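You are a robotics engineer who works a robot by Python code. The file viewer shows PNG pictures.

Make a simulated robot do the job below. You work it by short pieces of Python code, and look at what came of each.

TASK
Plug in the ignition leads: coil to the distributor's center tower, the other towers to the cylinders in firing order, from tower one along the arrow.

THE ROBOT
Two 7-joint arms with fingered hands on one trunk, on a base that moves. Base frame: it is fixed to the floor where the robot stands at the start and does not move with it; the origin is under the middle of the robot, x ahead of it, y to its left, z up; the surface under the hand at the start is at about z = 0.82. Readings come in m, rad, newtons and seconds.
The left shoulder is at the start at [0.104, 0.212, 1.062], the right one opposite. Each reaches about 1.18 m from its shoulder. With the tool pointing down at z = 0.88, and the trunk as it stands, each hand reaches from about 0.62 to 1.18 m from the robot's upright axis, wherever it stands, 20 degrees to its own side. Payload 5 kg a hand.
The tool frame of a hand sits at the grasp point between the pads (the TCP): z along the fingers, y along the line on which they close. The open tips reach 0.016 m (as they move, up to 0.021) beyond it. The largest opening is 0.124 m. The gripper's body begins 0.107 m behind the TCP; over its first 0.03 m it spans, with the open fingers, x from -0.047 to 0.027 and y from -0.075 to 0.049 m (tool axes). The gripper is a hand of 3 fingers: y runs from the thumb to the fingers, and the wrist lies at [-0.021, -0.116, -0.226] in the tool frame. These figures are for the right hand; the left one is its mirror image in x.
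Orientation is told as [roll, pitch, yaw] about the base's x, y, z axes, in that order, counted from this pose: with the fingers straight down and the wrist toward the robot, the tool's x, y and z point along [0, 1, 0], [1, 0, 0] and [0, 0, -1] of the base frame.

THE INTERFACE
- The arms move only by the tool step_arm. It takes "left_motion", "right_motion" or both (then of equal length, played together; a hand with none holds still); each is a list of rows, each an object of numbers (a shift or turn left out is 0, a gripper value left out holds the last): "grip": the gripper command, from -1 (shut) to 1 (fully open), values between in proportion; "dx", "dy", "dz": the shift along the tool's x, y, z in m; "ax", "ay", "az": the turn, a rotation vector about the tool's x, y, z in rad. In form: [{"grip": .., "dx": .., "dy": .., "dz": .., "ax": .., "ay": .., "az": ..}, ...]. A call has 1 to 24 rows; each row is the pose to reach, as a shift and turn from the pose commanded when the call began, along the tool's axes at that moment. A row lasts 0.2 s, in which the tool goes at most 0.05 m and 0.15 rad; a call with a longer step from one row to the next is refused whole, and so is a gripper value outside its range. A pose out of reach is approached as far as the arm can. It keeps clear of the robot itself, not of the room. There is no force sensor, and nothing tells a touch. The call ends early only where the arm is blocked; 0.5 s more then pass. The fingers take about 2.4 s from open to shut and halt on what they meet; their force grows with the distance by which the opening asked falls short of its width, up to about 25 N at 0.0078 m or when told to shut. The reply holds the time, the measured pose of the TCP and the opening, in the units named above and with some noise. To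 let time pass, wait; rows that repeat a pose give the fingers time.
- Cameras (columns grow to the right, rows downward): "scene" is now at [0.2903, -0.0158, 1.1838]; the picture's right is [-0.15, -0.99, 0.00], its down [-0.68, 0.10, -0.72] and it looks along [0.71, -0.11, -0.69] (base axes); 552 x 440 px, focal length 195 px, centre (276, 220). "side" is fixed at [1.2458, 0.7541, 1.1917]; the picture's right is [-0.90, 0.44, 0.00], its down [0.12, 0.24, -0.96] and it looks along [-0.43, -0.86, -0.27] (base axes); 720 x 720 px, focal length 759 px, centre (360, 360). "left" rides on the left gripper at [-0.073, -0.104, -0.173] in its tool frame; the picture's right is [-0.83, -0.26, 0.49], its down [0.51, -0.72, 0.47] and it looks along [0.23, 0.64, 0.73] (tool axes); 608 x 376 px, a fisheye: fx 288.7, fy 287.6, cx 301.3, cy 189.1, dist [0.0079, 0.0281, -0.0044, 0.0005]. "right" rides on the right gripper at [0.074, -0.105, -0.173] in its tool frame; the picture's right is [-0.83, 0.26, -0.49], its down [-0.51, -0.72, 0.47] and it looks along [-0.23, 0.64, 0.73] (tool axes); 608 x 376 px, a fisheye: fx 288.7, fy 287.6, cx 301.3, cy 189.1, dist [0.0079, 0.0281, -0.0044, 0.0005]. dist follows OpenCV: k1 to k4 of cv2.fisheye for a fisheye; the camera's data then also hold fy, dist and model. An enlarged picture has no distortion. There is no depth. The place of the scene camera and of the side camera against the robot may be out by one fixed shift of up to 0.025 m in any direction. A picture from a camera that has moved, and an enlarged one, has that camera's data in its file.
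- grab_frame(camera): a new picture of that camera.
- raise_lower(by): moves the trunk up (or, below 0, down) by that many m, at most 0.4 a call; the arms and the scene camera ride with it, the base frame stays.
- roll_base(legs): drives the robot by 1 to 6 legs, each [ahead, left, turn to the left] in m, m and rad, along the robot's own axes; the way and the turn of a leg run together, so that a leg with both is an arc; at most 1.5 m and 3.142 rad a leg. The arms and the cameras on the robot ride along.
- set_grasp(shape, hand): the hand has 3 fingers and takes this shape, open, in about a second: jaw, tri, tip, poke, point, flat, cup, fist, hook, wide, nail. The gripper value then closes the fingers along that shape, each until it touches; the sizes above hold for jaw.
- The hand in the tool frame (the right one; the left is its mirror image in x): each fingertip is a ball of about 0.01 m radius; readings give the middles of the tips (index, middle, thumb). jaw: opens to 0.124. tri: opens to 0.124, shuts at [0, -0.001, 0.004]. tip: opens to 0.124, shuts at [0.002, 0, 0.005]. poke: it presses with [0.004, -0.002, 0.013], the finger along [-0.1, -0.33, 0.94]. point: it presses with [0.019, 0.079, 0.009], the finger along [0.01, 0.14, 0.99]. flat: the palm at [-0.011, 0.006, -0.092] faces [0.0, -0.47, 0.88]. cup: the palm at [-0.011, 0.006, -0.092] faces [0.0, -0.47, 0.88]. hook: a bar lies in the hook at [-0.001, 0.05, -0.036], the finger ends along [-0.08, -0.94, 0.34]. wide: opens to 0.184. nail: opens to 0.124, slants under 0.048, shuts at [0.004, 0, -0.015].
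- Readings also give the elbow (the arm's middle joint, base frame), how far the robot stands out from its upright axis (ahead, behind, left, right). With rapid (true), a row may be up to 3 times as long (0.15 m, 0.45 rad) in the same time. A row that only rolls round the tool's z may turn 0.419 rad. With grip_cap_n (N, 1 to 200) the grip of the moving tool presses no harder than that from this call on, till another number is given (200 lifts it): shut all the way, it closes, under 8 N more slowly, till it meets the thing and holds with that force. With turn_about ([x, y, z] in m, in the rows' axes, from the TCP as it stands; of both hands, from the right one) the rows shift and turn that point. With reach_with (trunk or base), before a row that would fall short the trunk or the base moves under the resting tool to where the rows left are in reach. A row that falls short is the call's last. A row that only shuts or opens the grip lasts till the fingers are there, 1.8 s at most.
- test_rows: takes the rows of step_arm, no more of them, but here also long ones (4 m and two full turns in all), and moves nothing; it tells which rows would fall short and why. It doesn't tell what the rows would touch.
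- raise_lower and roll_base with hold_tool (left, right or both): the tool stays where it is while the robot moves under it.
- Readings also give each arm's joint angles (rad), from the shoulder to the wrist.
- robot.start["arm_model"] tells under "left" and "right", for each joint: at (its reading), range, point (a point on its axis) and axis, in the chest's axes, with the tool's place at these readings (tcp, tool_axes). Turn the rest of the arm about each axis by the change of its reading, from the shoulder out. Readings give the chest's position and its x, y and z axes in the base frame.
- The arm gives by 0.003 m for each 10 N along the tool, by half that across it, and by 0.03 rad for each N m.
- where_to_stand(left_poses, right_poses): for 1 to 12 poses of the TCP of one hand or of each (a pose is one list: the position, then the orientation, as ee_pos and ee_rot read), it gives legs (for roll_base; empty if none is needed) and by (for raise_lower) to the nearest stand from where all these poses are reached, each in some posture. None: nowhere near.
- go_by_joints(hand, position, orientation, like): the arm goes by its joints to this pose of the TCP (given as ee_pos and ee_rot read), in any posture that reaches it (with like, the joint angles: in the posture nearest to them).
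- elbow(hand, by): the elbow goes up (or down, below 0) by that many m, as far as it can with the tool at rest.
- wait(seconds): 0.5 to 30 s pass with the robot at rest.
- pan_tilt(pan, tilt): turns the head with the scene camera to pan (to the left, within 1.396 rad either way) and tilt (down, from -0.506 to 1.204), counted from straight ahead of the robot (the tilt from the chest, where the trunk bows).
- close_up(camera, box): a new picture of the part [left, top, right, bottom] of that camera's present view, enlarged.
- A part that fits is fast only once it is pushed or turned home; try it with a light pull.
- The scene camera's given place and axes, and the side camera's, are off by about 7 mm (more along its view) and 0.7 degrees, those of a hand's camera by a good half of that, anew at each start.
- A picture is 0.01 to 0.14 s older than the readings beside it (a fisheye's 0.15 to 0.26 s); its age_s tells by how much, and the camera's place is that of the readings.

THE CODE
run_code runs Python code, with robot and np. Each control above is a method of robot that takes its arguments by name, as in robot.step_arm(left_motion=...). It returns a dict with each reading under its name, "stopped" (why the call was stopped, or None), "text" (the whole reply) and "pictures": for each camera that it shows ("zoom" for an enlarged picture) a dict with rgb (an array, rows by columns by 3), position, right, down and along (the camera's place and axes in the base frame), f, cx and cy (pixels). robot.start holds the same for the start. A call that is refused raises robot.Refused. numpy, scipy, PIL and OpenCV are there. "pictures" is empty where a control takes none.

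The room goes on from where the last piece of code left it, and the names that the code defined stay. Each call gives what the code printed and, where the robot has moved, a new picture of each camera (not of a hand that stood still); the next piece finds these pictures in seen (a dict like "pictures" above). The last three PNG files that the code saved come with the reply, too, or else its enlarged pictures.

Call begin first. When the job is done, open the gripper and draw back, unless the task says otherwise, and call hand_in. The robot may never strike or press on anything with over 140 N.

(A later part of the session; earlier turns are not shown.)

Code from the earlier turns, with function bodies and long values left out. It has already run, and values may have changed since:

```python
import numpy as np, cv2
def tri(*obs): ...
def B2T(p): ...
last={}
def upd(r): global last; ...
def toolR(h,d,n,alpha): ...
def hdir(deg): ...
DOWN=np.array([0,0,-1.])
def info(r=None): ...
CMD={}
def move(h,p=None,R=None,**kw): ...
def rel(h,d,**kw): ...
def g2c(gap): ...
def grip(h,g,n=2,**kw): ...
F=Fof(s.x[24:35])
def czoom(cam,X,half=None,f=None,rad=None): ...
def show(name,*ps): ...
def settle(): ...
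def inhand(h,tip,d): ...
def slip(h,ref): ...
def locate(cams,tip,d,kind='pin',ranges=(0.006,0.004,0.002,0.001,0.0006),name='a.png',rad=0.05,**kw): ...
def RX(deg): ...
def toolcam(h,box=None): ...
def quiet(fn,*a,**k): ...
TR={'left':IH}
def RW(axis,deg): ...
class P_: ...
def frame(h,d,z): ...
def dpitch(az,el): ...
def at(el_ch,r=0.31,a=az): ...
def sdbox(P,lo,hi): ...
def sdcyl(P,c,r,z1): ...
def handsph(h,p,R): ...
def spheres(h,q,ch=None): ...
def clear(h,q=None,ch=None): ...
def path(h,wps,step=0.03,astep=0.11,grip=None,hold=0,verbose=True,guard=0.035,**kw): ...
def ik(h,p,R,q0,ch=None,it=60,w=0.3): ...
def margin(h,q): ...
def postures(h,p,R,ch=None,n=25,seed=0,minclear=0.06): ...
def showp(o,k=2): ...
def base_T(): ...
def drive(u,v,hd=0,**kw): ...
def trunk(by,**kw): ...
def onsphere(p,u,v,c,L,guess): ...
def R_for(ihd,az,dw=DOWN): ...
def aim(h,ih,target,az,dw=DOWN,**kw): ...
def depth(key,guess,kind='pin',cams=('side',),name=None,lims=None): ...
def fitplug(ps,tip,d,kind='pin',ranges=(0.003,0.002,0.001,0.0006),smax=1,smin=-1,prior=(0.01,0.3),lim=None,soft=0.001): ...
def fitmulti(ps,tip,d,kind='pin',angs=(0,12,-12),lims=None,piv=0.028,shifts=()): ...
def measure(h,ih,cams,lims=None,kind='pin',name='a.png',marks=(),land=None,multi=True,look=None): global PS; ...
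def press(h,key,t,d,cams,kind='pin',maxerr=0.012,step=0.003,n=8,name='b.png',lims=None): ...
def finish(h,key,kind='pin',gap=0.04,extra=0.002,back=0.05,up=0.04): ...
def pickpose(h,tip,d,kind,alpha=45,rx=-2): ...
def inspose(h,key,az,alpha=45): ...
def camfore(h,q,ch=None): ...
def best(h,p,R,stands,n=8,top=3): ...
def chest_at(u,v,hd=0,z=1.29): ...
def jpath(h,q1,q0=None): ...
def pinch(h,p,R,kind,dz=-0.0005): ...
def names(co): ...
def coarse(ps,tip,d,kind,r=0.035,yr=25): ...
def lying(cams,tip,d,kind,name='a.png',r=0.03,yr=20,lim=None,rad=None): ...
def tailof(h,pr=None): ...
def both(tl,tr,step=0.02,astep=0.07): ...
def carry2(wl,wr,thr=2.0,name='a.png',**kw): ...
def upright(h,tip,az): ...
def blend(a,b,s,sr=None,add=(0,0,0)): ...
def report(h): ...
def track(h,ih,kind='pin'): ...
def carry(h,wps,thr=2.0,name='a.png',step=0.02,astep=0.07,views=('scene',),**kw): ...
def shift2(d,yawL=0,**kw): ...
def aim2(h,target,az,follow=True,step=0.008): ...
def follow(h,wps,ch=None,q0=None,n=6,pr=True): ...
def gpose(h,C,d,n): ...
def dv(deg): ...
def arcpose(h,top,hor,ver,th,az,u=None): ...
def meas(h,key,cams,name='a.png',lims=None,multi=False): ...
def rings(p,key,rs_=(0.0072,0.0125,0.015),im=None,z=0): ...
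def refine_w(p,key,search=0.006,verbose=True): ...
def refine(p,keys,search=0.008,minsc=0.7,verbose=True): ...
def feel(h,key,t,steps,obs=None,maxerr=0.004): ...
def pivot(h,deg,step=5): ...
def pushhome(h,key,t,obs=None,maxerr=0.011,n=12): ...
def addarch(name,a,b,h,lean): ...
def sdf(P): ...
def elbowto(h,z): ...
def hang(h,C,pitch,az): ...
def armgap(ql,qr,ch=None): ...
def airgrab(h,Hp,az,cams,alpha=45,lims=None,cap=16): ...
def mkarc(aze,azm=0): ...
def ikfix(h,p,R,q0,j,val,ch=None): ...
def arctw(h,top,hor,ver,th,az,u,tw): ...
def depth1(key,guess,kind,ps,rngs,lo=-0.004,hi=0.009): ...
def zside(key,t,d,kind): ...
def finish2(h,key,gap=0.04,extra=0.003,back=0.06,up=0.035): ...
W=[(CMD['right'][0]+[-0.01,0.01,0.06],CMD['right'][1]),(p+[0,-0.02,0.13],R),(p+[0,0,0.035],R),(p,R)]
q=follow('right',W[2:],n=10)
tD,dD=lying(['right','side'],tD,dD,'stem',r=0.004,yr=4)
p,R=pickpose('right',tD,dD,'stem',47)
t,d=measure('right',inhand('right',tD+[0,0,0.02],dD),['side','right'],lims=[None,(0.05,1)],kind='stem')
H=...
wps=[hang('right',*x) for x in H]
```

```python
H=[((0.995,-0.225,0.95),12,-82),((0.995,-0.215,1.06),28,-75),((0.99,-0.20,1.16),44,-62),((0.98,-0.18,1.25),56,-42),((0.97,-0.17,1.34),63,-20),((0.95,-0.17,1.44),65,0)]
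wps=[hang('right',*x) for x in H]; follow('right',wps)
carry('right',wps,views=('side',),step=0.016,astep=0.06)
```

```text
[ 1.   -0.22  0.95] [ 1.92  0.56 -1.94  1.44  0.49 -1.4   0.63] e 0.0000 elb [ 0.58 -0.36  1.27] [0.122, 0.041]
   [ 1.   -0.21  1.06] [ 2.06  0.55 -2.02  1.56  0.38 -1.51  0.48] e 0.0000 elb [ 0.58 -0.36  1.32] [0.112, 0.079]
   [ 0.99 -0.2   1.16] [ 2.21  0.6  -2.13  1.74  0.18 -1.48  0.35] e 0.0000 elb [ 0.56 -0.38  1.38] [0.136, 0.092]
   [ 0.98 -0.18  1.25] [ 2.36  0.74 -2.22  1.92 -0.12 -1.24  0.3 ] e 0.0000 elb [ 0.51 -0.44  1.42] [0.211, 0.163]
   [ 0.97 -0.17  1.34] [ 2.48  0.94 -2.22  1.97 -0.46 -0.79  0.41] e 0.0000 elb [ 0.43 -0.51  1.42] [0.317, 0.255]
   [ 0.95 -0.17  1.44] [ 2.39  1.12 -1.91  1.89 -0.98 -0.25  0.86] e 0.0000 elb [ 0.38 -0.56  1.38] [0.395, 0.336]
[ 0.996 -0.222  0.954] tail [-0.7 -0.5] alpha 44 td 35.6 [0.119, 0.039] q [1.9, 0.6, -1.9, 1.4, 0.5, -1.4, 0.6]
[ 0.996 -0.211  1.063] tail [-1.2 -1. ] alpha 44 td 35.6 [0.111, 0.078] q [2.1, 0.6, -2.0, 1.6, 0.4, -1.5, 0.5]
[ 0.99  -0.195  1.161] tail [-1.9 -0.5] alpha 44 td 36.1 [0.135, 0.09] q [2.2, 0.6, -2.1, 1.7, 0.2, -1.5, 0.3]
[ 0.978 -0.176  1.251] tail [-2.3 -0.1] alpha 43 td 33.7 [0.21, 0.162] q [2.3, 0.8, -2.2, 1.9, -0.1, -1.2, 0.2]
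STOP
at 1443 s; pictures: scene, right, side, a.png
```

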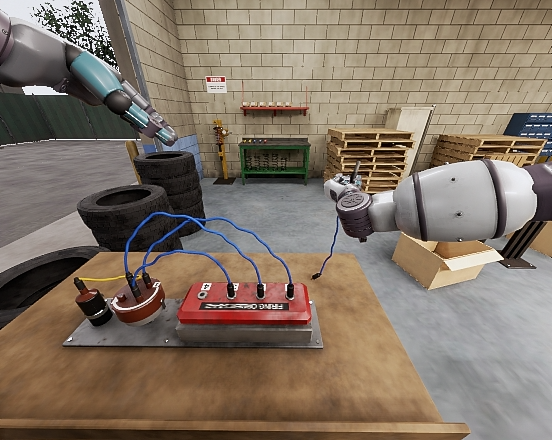

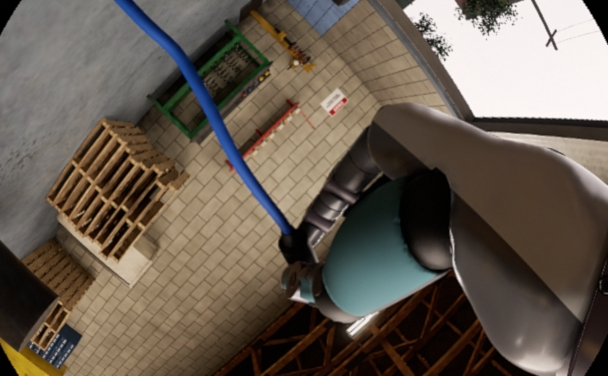

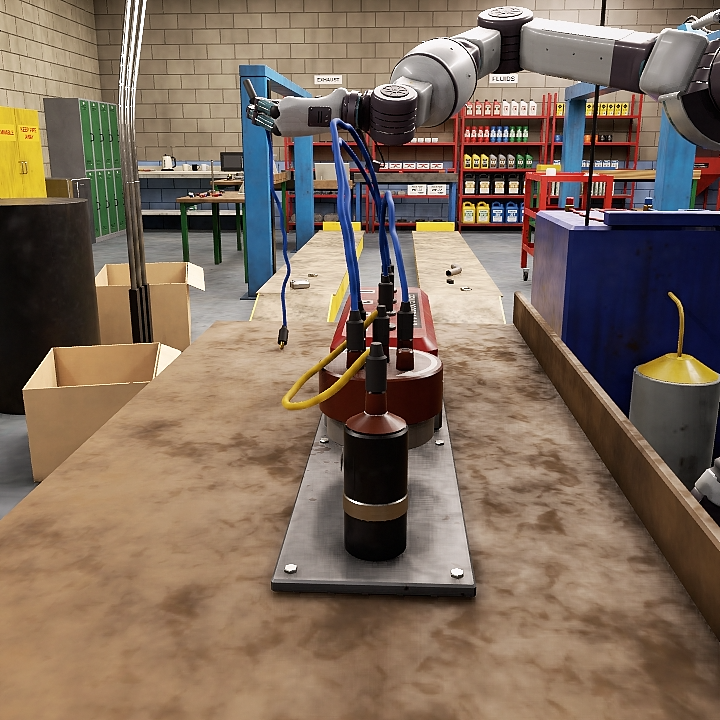

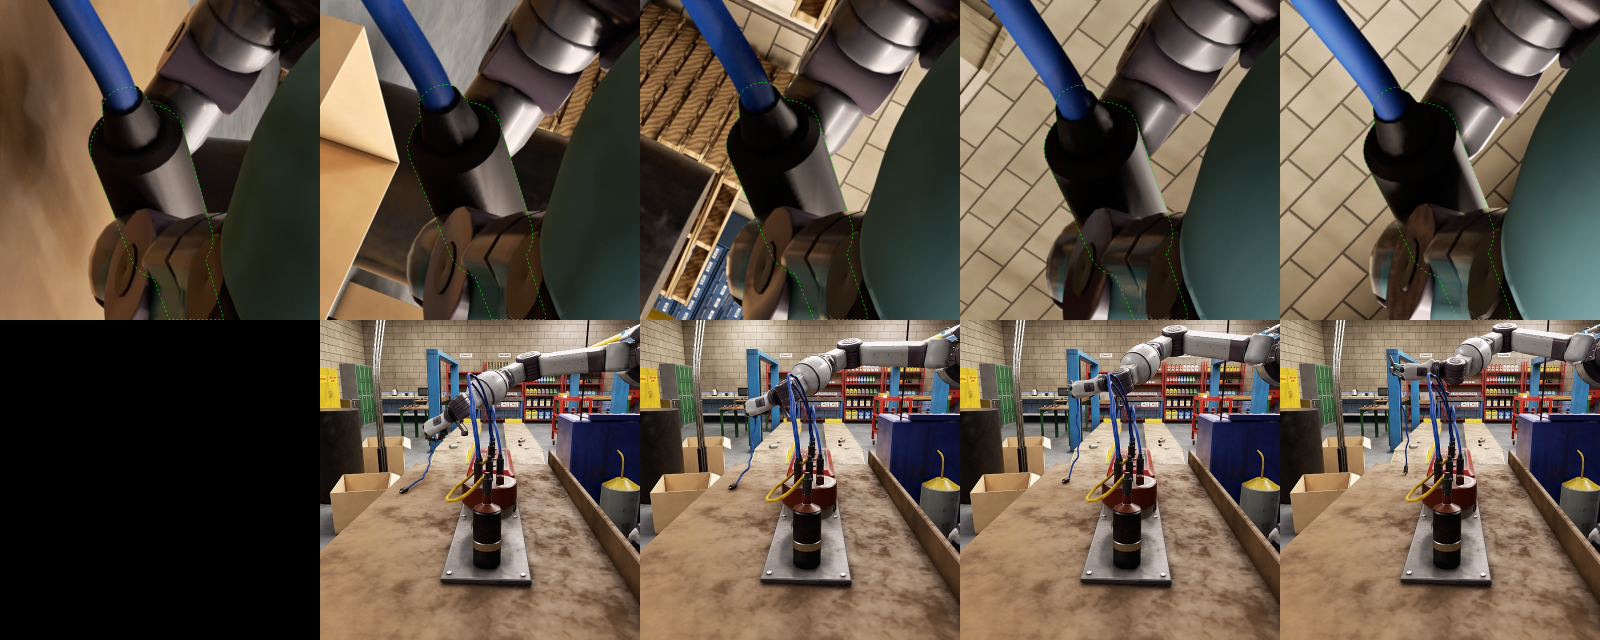

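```python
t,d=measure('right',TR['right'],['side','right'],lims=[None,(0.066,1)],kind='stem',multi=False,name='b.png'); TR['right']=inhand('right',t,d); report('right')
wps=[hang('right',*x) for x in H[4:]]+[hang('right',(0.93,-0.17,1.53),66,0)]
carry('right',wps,views=('side',),step=0.016,astep=0.06); info()
```

```text
multi fit tip [ 1.0064 -0.1972  1.301 ] d [ 0.425 -0.309  0.851] off [0.9 1.3] n 264 inl 0.77
right alpha 43.5 side -1.2  s 59.0 mm  outward offset -0.3 mm  td 33.7
[ 0.967 -0.169  1.342] tail [-0.2  0. ] alpha 43 td 33.7 [0.321, 0.26] q [2.4, 1.0, -2.1, 2.0, -0.4, -0.7, 0.4]
[ 0.946 -0.17   1.442] tail [-0.3 -0.2] alpha 43 td 33.5 [0.383, 0.344] q [2.3, 1.1, -1.7, 1.9, -0.9, -0.2, 0.8]
[ 0.926 -0.17   1.532] tail [-0.1 -0.4] alpha 43 td 33.8 [0.41, 0.409] q [2.6, 1.1, -1.9, 1.9, -0.7, -0.2, 0.8]
left p [0.685  0.2706 1.412 ] z [ 0.249 -0.661 -0.708] x [-0.247  0.663 -0.706] gap 0.0296 tip elbow [0.336 0.715 1.307] 
   q [1.908, 1.185, -0.803, 2.225, -1.714, 1.365, -1.478] tips [[-0.0011, 0.0235, 0.0054], [0.0132, -0.0037, -0.057], [-0.0009, -0.0252, 0.0029]]
right p [ 0.9263 -0.1693  1.531 ] z [ 0.944 -0.     0.329] x [ 0.329 -0.026 -0.944] gap 0.0155 tip elbow [ 0.366 -0.556  1.416] 
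   q [2.56, 1.121, -1.913, 1.878, -0.717, -0.152, 0.778] tips [[0.002, 0.0178, 0.0054], [-0.0113, -0.0039, -0.0715], [0.0003, -0.0159, 0.0035]]
base [0.0857 0.0617] 0.024 chest [0.1279 0.0641 1.299 ] trunk [-0.481, 0.082] stopped None t 1455.5
at 1457 s; pictures: scene, right, side, b.png, a.png
```

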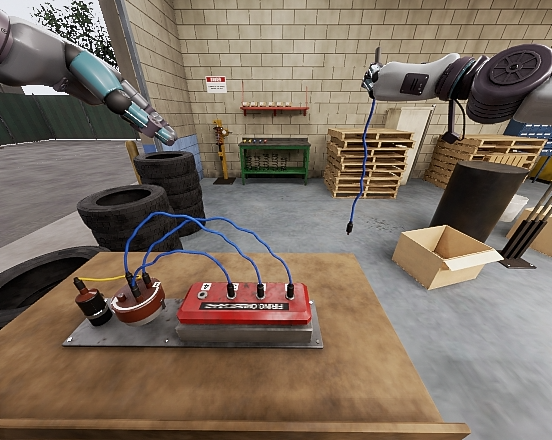

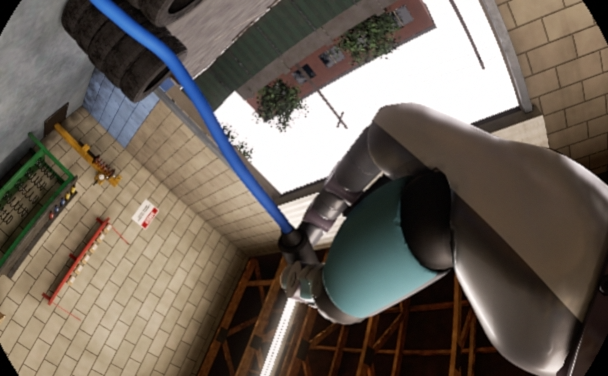

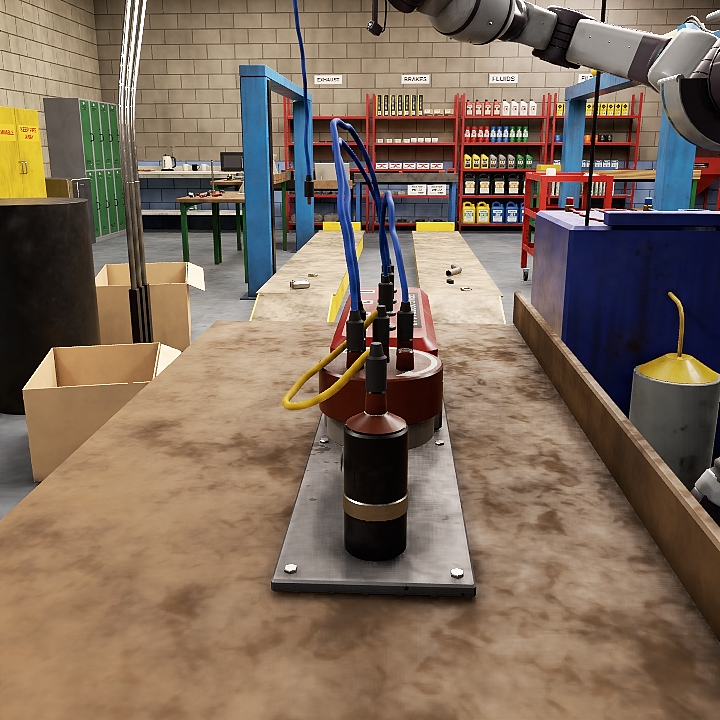

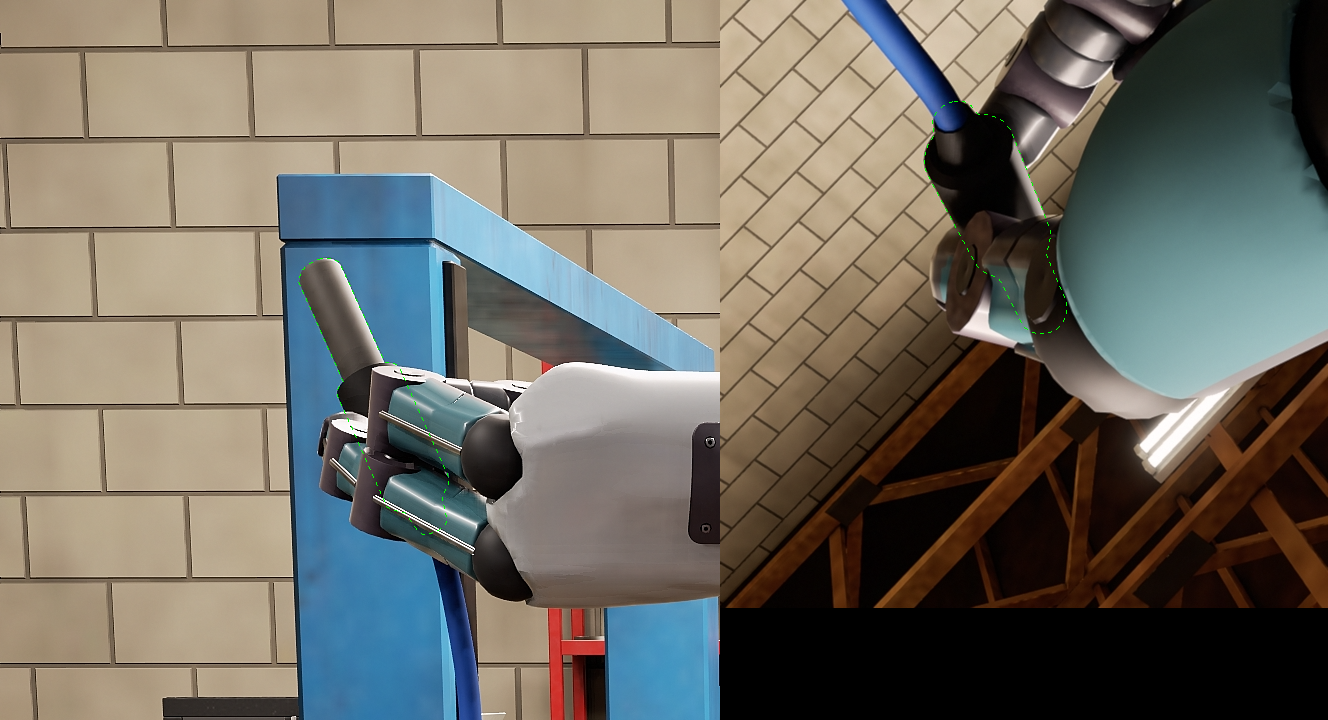

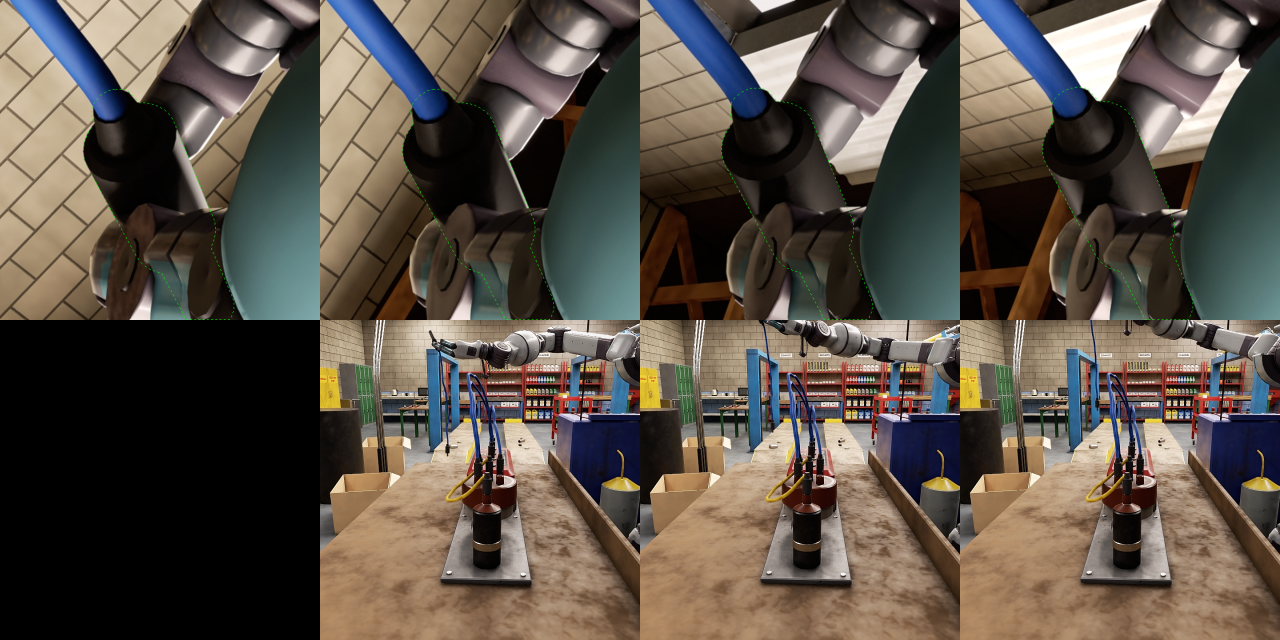

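```python
drive(-0.12,0.06); trunk(0.08)
Rl=toolR('left',DOWN,hdir(-60),50)
follow('left',[(np.array([0.55,0.50,1.30]),Rl)]); move('left',np.array([0.55,0.50,1.30]),Rl)
W=[hang('right',(0.63,-0.15,1.55),66,0),hang('right',(0.63,0.07,1.53),66,0)]
follow('right',W)
ok=carry('right',W,views=('side',),step=0.016)
if ok: drive(-0.12,0.60)
info()
```

```text
base (array([-0.1131,  0.0601]), 0.020000000000000018) None
chest [-0.1277  0.0647  1.3791] None
   [0.55 0.5  1.3 ] [ 1.08  1.41 -0.7   1.95 -1.85  0.97 -1.84] e 0.0000 elb [-0.02  0.75  1.34] [0.479, 0.248]
left at [0.5504 0.4999 1.3043] err mm [ 0.4 -0.1  4.3] gap 0.0296 q [1.07, 1.41, -0.69, 1.95, -1.84, 0.97, -1.85] {'arm': (0.482, 'fore', 'arch2'), 'hand': (0.251, 'hand', 'arch3')}
   [ 0.63 -0.15  1.55] [ 2.    1.21 -1.64  2.06 -0.28 -0.23  0.2 ] e 0.0000 elb [ 0.1  -0.58  1.43] [0.518, 0.457]
   [0.63 0.07 1.53] [ 2.02  0.8  -1.71  2.08 -0.19 -0.66  0.13] e 0.0000 elb [ 0.24 -0.46  1.49] [0.495, 0.365]
[ 0.626 -0.151  1.552] tail [-0. -0.] alpha 43 td 33.8 [0.519, 0.463] q [2.0, 1.2, -1.6, 2.1, -0.2, -0.2, 0.1]
[0.626 0.069 1.532] tail [-0.1 -0. ] alpha 43 td 33.8 [0.497, 0.369] q [2.0, 0.8, -1.6, 2.1, -0.2, -0.7, 0.1]
base (array([-0.1202,  0.6119]), 0.013000000000000012) None
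left p [0.546  1.044  1.3047] z [ 0.325 -0.561 -0.762] x [-0.374  0.664 -0.648] gap 0.0296 tip elbow [-0.03   1.292  1.341] 
   q [1.07, 1.408, -0.688, 1.948, -1.845, 0.969, -1.852] tips [[-0.0011, 0.0235, 0.0054], [0.0132, -0.0037, -0.057], [-0.0009, -0.0252, 0.0029]]
right p [0.6157 0.6153 1.537 ] z [ 0.942 -0.004  0.336] x [ 0.336 -0.036 -0.941] gap 0.015 tip elbow [0.241 0.087 1.472] 
   q [1.965, 0.799, -1.639, 2.082, -0.168, -0.663, 0.065] tips [[0.002, 0.0178, 0.0054], [-0.0113, -0.0039, -0.0715], [0.0003, -0.0159, 0.0035]]
base [-0.1202  0.6119] 0.013 chest [-0.1359  0.6088  1.3797] trunk [-0.561, 0.002] stopped None t 1485.6
at 1486 s; pictures: scene, right, left, side, a.png
```

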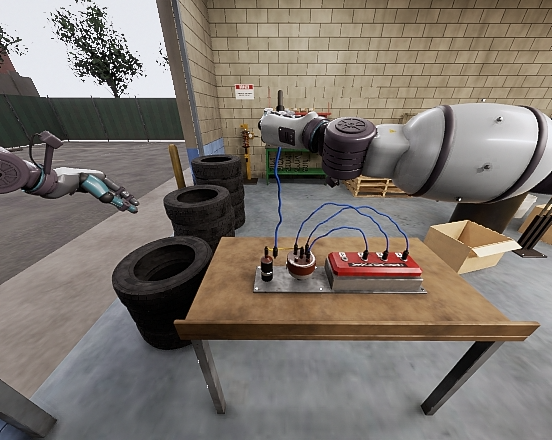

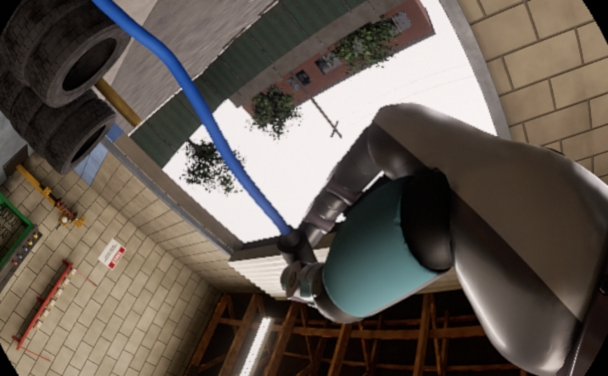

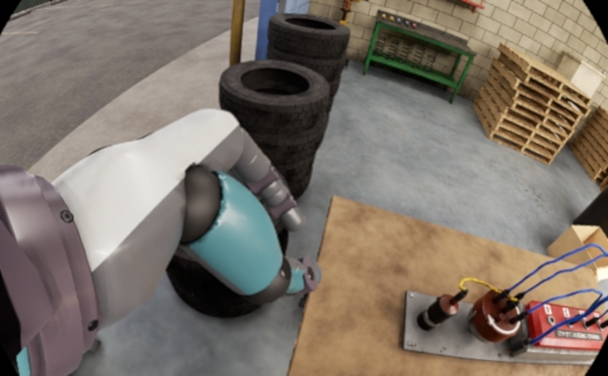

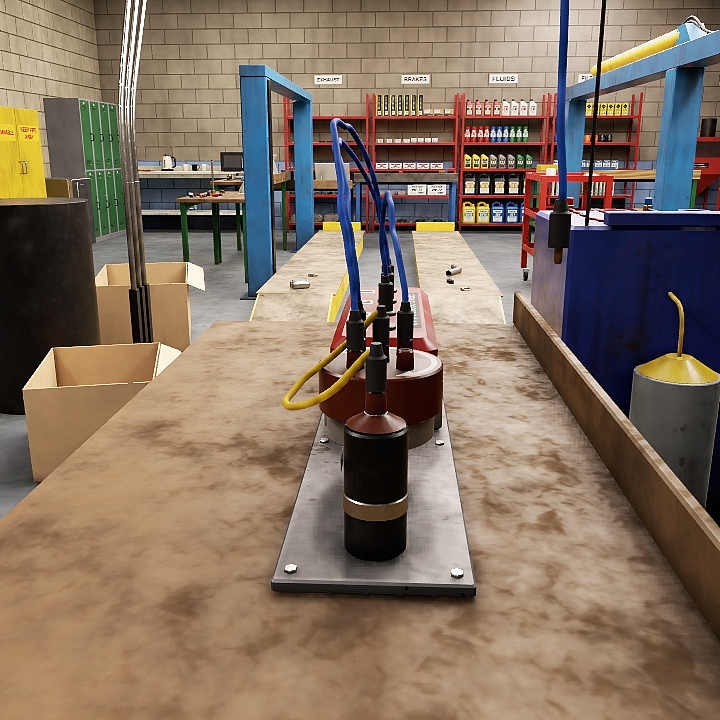

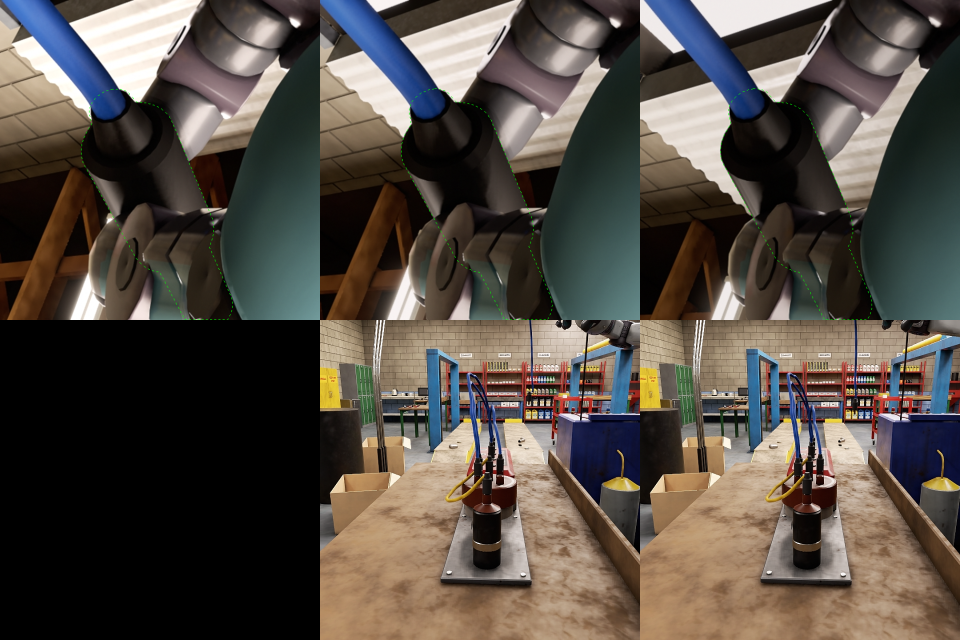

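```python
for az in (-55,-68):
    Rg=toolR('left',DOWN,hdir(az),53); print(az)
    q=follow('left',[(np.array([0.58,0.85,1.22]),Rg),(np.array([0.68,0.575,1.085])-hdir(az)*0.09,Rg),(np.array([0.68,0.575,1.085]),Rg),(F['t3']+[0,0,0.018],Rg)],n=10); print(clear('left',q))
    best('left',F['t3']+[0,0,0.018],Rg,[(-0.12,0.61,0,1.372)],n=12,top=4)
```

```text
-55
   [0.58 0.85 1.22] [ 1.12  1.02 -0.83  2.09 -2.37  1.3  -1.41] e 0.0000 elb [0.11 1.22 1.25] [0.385, 0.328]
   [0.63 0.65 1.08] [ 1.07  0.61 -1.05  1.91 -2.76  1.36 -1.24] e 0.0000 elb [0.22 1.07 1.15] [0.242, 0.104]
   [0.68 0.57 1.08] [ 1.13  0.43 -1.08  1.72 -2.8   1.35 -1.25] e 0.0000 elb [0.26 1.   1.15] [0.232, 0.086]
   [0.71 0.53 1.  ] [ 1.13  0.35 -1.22  1.53 -2.86  1.2  -1.16] e 0.0002 elb [0.27 0.96 1.14] [0.175, 0.031]
{'arm': (0.175, 'fore', 'lip'), 'hand': (0.031, 'hand', 'p_t4')}
   stand [-0.12  0.61  0.    1.37] m 0.50 [ 0.8   0.1  -0.63  1.58 -0.03 -1.3   1.49] elb [0.2  0.85 1.  ] {'arm': (0.125, 'fore', 'lip'), 'hand': (0.031, 'hand', 'p_t4')} camf 0.109
   stand [-0.12  0.61  0.    1.37] m 0.46 [ 1.7   0.37 -1.96  1.58  0.55 -1.01  2.54] elb [0.35 0.96 1.34] {'arm': (0.219, 'fore', 'p_coil'), 'hand': (0.031, 'hand', 'p_t4')} camf 0.109
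   stand [-0.12  0.61  0.    1.37] m 0.29 [ 0.68 -0.11 -0.37  1.58 -0.19 -1.27  1.22] elb [0.16 0.75 0.97] {'arm': (0.12, 'fore', 'lip'), 'hand': (0.031, 'hand', 'p_t4')} camf 0.109
   stand [-0.12  0.61  0.    1.37] m 0.00 [ 1.16  0.37 -1.2   1.58 -2.86  1.24 -1.15] elb [0.29 0.97 1.13] {'arm': (0.171, 'fore', 'lip'), 'hand': (0.031, 'hand', 'p_t4')} camf 0.109
-68
   [0.58 0.85 1.22] [ 1.11  1.06 -0.81  2.02 -2.17  1.12 -1.69] e 0.0000 elb [0.1  1.23 1.25] [0.391, 0.319]
   [0.65 0.66 1.08] [ 1.06  0.65 -0.99  1.83 -2.58  1.14 -1.52] e 0.0000 elb [0.21 1.09 1.15] [0.24, 0.091]
   [0.68 0.57 1.08] [ 1.11  0.47 -1.04  1.69 -2.64  1.17 -1.5 ] e 0.0000 elb [0.25 1.02 1.15] [0.231, 0.087]
   [0.71 0.53 1.  ] [ 1.06  0.37 -1.09  1.51 -2.75  1.04 -1.48] e 0.0000 elb [0.26 0.97 1.12] [0.166, 0.021]
{'arm': (0.166, 'fore', 'lip'), 'hand': (0.021, 'hand', 'p_t4')}
   stand [-0.12  0.61  0.    1.37] m 0.62 [ 1.69  0.43 -1.94  1.57  0.56 -0.79  2.34] elb [0.34 0.99 1.34] {'arm': (0.204, 'fore', 'p_coil'), 'hand': (0.021, 'hand', 'p_t4')} camf 0.109
   stand [-0.12  0.61  0.    1.37] m 0.55 [ 0.81  0.15 -0.6   1.57  0.2  -1.18  1.27] elb [0.21 0.87 1.01] {'arm': (0.125, 'fore', 'lip'), 'hand': (0.021, 'hand', 'p_t4')} camf 0.109
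   stand [-0.12  0.61  0.    1.37] m 0.37 [ 0.72 -0.03 -0.37  1.57  0.08 -1.22  1.03] elb [0.17 0.79 0.98] {'arm': (0.117, 'fore', 'lip'), 'hand': (0.021, 'hand', 'p_t4')} camf 0.109
   stand [-0.12  0.61  0.    1.37] m 0.03 [ 0.95  0.3  -0.86  1.57 -2.83  1.13 -1.65] elb [0.24 0.94 1.06] {'arm': (0.142, 'fore', 'lip'), 'hand': (0.021, 'hand', 'p_t4')} camf 0.109
at 1486 s; pictures: none, as the robot has not moved
```

```python
AZ=-63; Rg=toolR('left',DOWN,hdir(AZ),53)
grip('left',g2c(0.046),grip_cap_n=12)
rel('right',[0.11,-0.04,-0.018],step=0.008)
move('left',np.array([0.58,0.85,1.22]),Rg,step=0.03); elbowto('left',1.48)
move('left',np.array([0.685,0.578,1.092])-hdir(AZ)*0.09,Rg,step=0.03); elbowto('left',1.42)
upd(robot.wait(seconds=8))
g=np.array([0.685,0.578,1.08])
zs=[czoom(c,g,rad=0.07) for c in ('side','left','scene')]; show('a.png',*zs); info()
```

```text
gap 0.044 tips [[-0.0006, 0.0321, 0.0052], [0.0132, -0.0037, -0.057], [0.0004, -0.0327, 0.0039]] None
right at [0.7263 0.5724 1.5204] err mm [ 0.6 -2.9  1.4] gap 0.015 q [1.84, 0.78, -1.56, 1.81, -0.32, -0.42, 0.14] {'arm': (0.34, 'fore', 'arch3'), 'hand': (0.249, 'cam', 'arch3')}
left at [0.5798 0.8503 1.2187] err mm [-0.2  0.3 -1.3] gap 0.0437 q [1.1, 1.05, -0.81, 2.06, -2.26, 1.18, -1.58] {'arm': (0.386, 'fore', 'lip'), 'hand': (0.32, 'hand', 'p_coil')}
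left elbow [0.1  1.24 1.48] [2.24, 1.09, -2.2, 2.06, -2.2, 0.73, -1.17] {'arm': (0.445, 'fore', 'lip'), 'hand': (0.321, 'hand', 'p_coil')}
left at [0.6427 0.6581 1.0905] err mm [-1.4 -0.1 -1.5] gap 0.0437 q [1.85, 0.67, -2.03, 1.86, -2.53, 0.85, -0.76] {'arm': (0.319, 'fore', 'lip'), 'hand': (0.1, 'hand', 'p_coil')}
left elbow [0.27 1.1  1.42] [1.85, 0.67, -2.03, 1.86, -2.53, 0.85, -0.76] {'arm': (0.319, 'fore', 'lip'), 'hand': (0.1, 'hand', 'p_coil')}
left p [0.643  0.6579 1.0891] z [ 0.272 -0.535 -0.8  ] x [-0.361  0.714 -0.6  ] gap 0.0437 tip elbow [0.268 1.1   1.418] 
   q [1.85, 0.674, -2.028, 1.866, -2.531, 0.852, -0.761] tips [[-0.0006, 0.0321, 0.0052], [0.0132, -0.0037, -0.057], [0.0, -0.0338, 0.0032]]
right p [0.7244 0.5736 1.519 ] z [ 0.942 -0.004  0.334] x [ 0.334 -0.035 -0.942] gap 0.015 tip elbow [0.257 0.094 1.426] 
   q [1.834, 0.777, -1.557, 1.81, -0.321, -0.417, 0.138] tips [[0.002, 0.0178, 0.0054], [-0.0113, -0.0039, -0.0715], [0.0003, -0.0159, 0.0035]]
base [-0.1201  0.6117] 0.013 chest [-0.1358  0.6095  1.3805] trunk [-0.561, 0.002] stopped None t 1510.8
at 1511 s; pictures: scene, right, left, side, a.png
```

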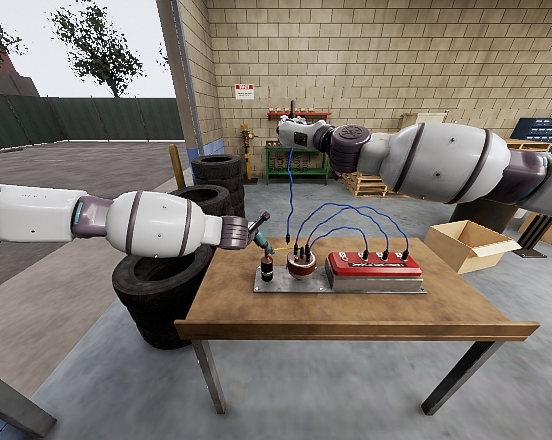

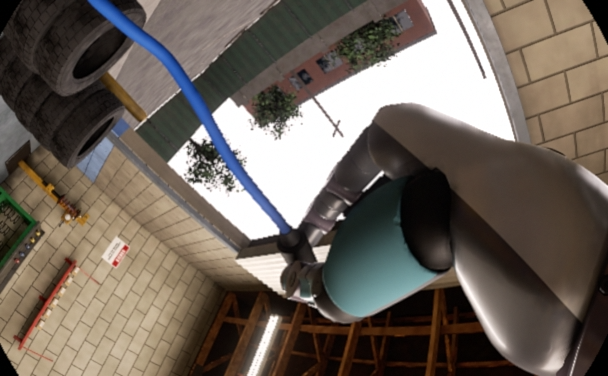

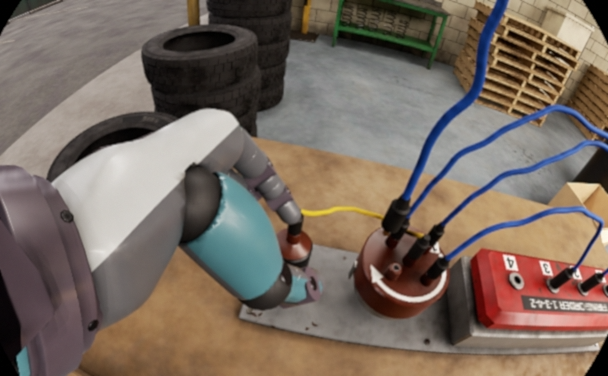

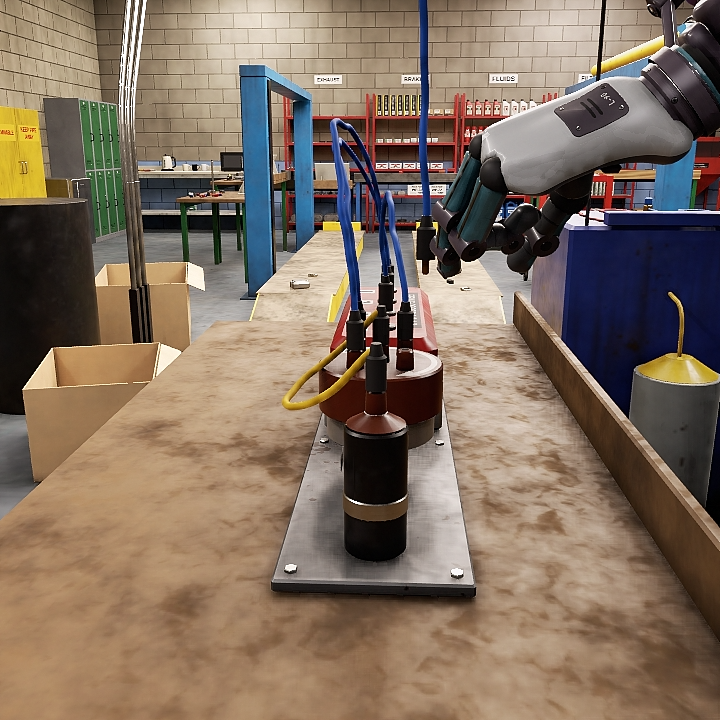

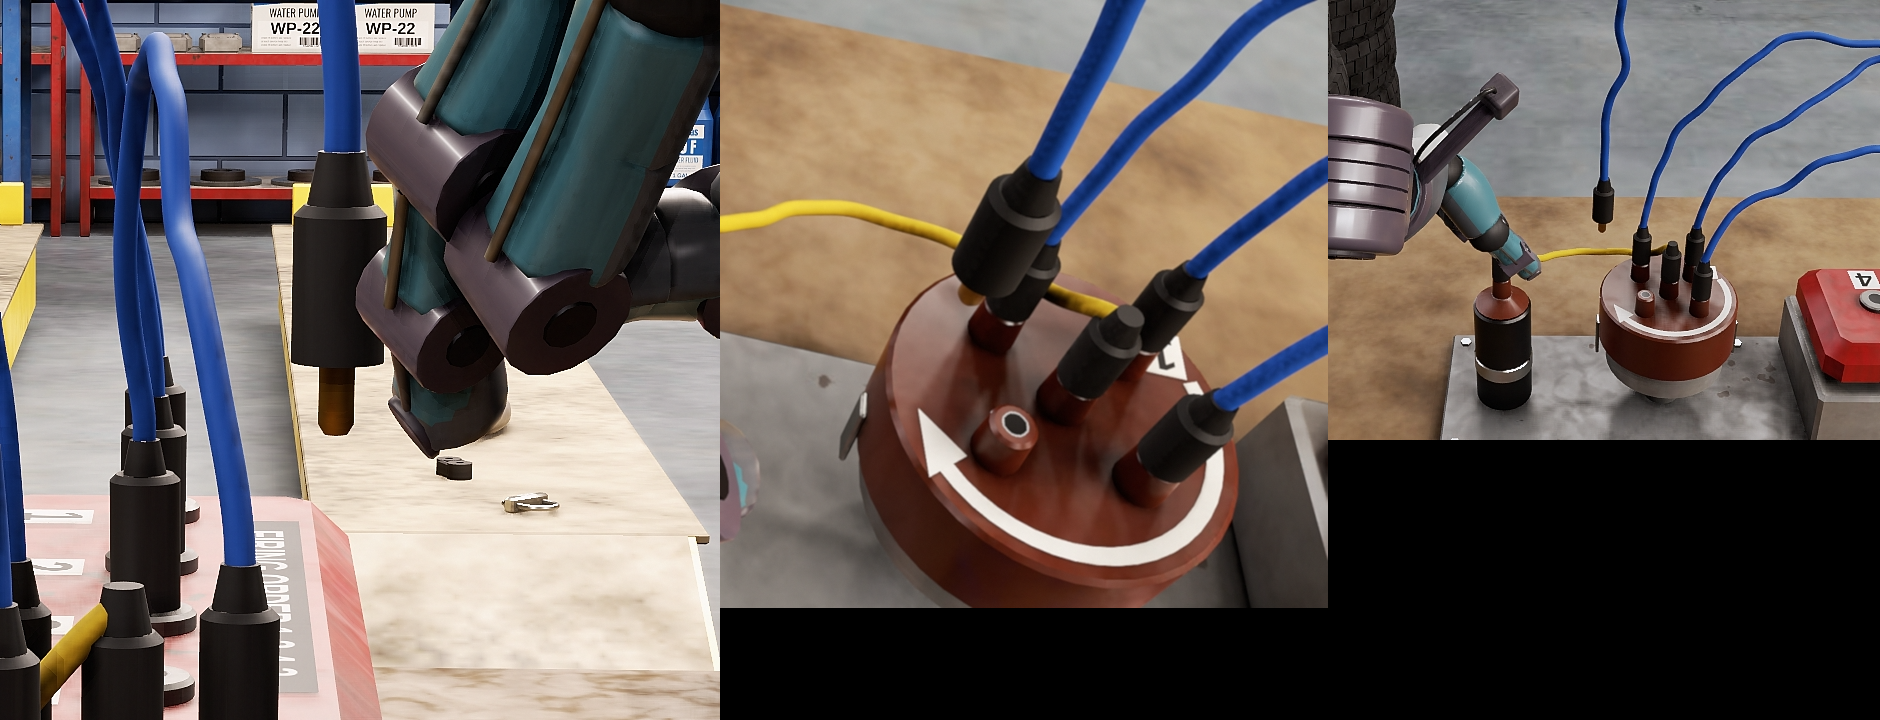

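```python
X,res=tri((zs[0],336,434),(zs[1],968-720,300),(zs[2],1602-1328,231)); print(X,res)
ok=airgrab('left',(X,DOWN),AZ,['side','left','scene'],alpha=53,lims=[(0,0.03),(0.02,1),None]); print(ok)
```

```text
[0.6895 0.5778 1.0658] [0.0004 0.0003 0.0006]
fit tip [0.6894 0.5781 1.0656] d [-0.001  0.01  -1.   ] off [-0.4  0.2] n 423 inl 0.75
fit tip [0.6894 0.5781 1.0656] d [-0.002  0.01  -1.   ] off [-0.4  0.2] n 423 inl 0.75
fit tip [0.6901 0.5756 1.066 ] d [-0.005  0.011 -1.   ] off [0.9 1. ] n 349 inl 0.76
gap 0.0307 tips [[-0.0027, 0.0251, 0.0052], [0.0131, -0.0044, -0.0555], [-0.0003, -0.0259, 0.0029]] None
refine scene ['t3'] shift mm 0.8
multi fit tip [0.69   0.5757 1.0658] d [-0.004  0.008 -1.   ] off [-0.6 -0.2] n 288 inl 0.66
left alpha 53.2 side 0.0  s 29.5 mm  outward offset -0.4 mm  td 51.1
centre error mm [0.1 1.1 1.4]
gap 0.0124 tips [[-0.0041, 0.0136, 0.0058], [0.0134, -0.0041, -0.0683], [0.0015, -0.0174, 0.0034]] None
refine scene ['t3'] shift mm 0.8
multi fit tip [0.6886 0.578  1.066 ] d [ 0.044  0.019 -0.999] off [0.1 1.5] n 275 inl 0.52
left alpha 53.8 side 2.7  s 29.6 mm  outward offset -3.6 mm  td 30.8
True
at 1523 s; pictures: scene, right, left, side, b.png, a.png
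```

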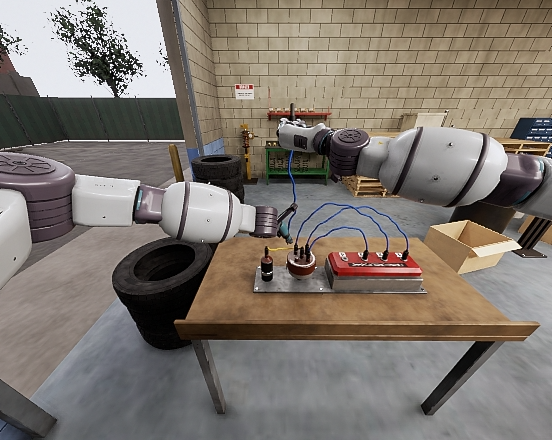

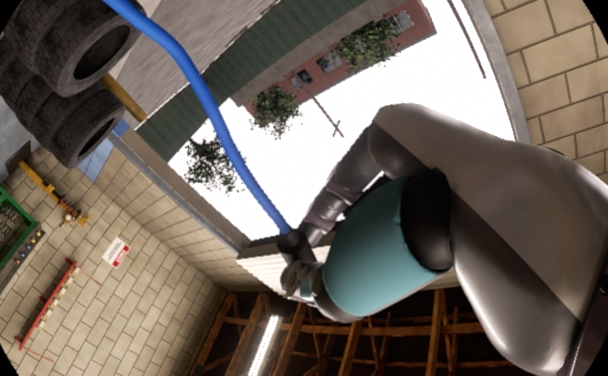

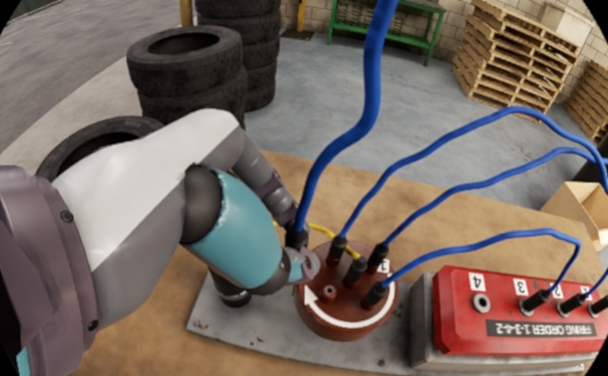

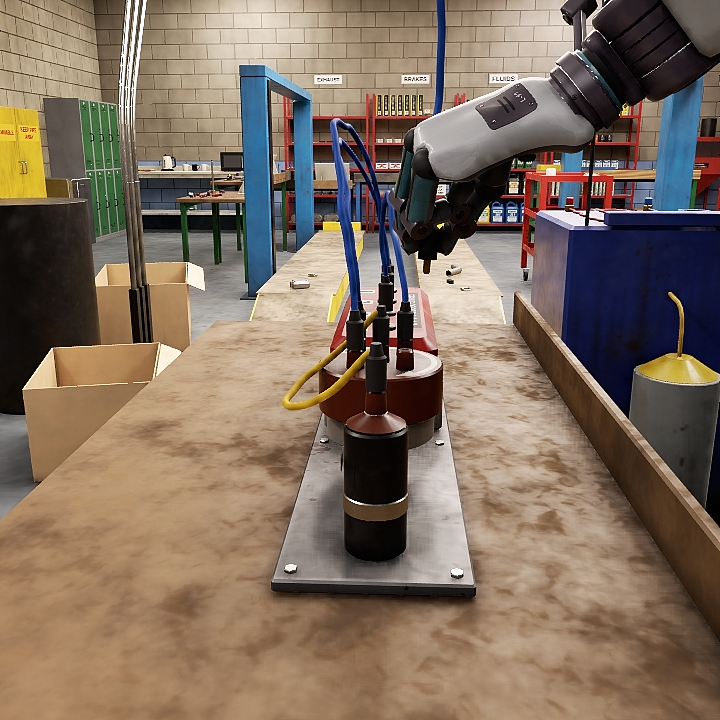

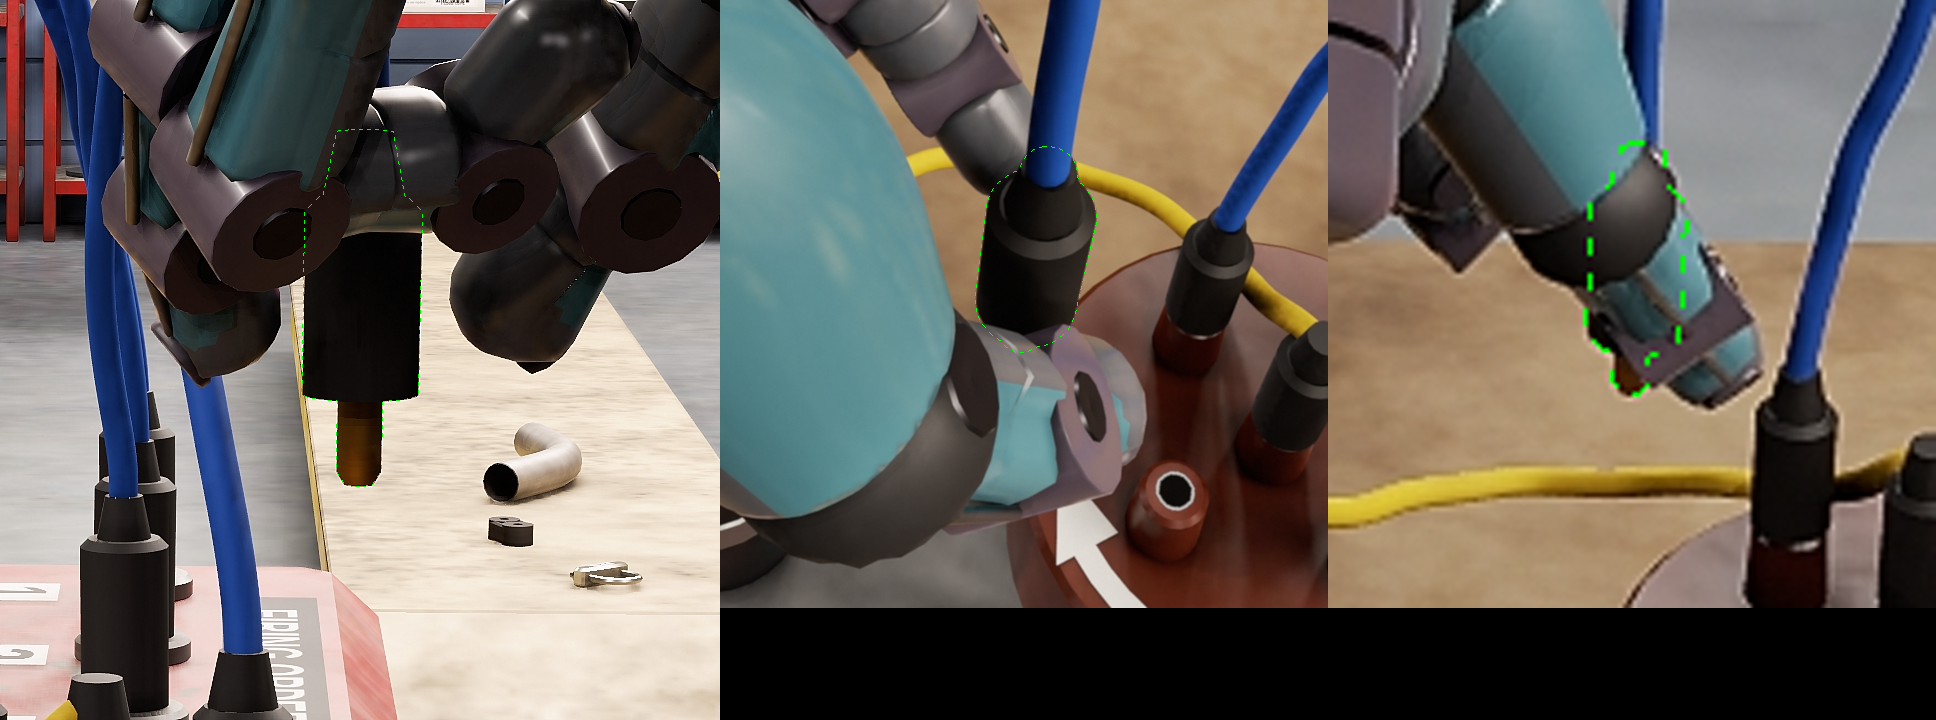

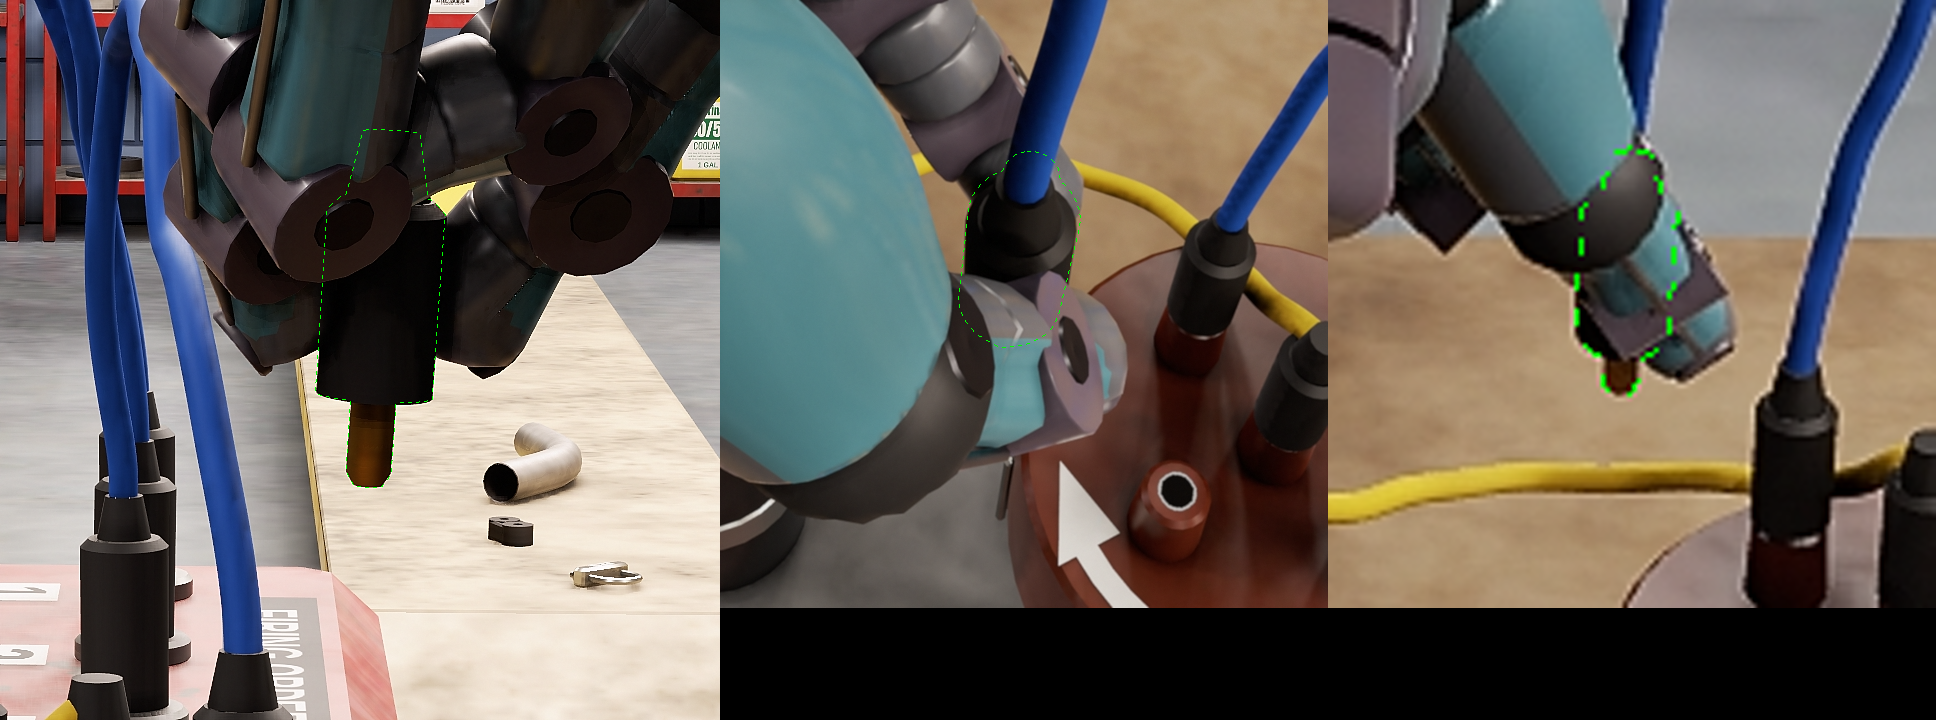

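```python
LP=[(0,0.032),(0.03,1),(0,0.03)]
aim2('left',F['t3']+[-0.006,0.012,0.04],AZ)
aim2('left',F['t3']+[0,0,0.012],AZ)
t,d=meas('left','t3',['side','left','scene'],lims=LP); print(last['left_joint angles'])
```

```text
refine scene ['t3'] shift mm 0.9
multi fit tip [0.7058 0.534  0.9933] d [-0.039 -0.046 -0.998] off [1. 0.] n 191 inl 0.7
left alpha 55.0 side -0.5  s 30.0 mm  outward offset -3.9 mm  td 32.0
tip-hole mm [-1.  -0.4 11.7] [-0.039 -0.046 -0.998]
[1.721, 0.358, -1.995, 1.531, -2.468, 0.873, -0.705]
at 1528 s; pictures: scene, right, left, side, a.png
```

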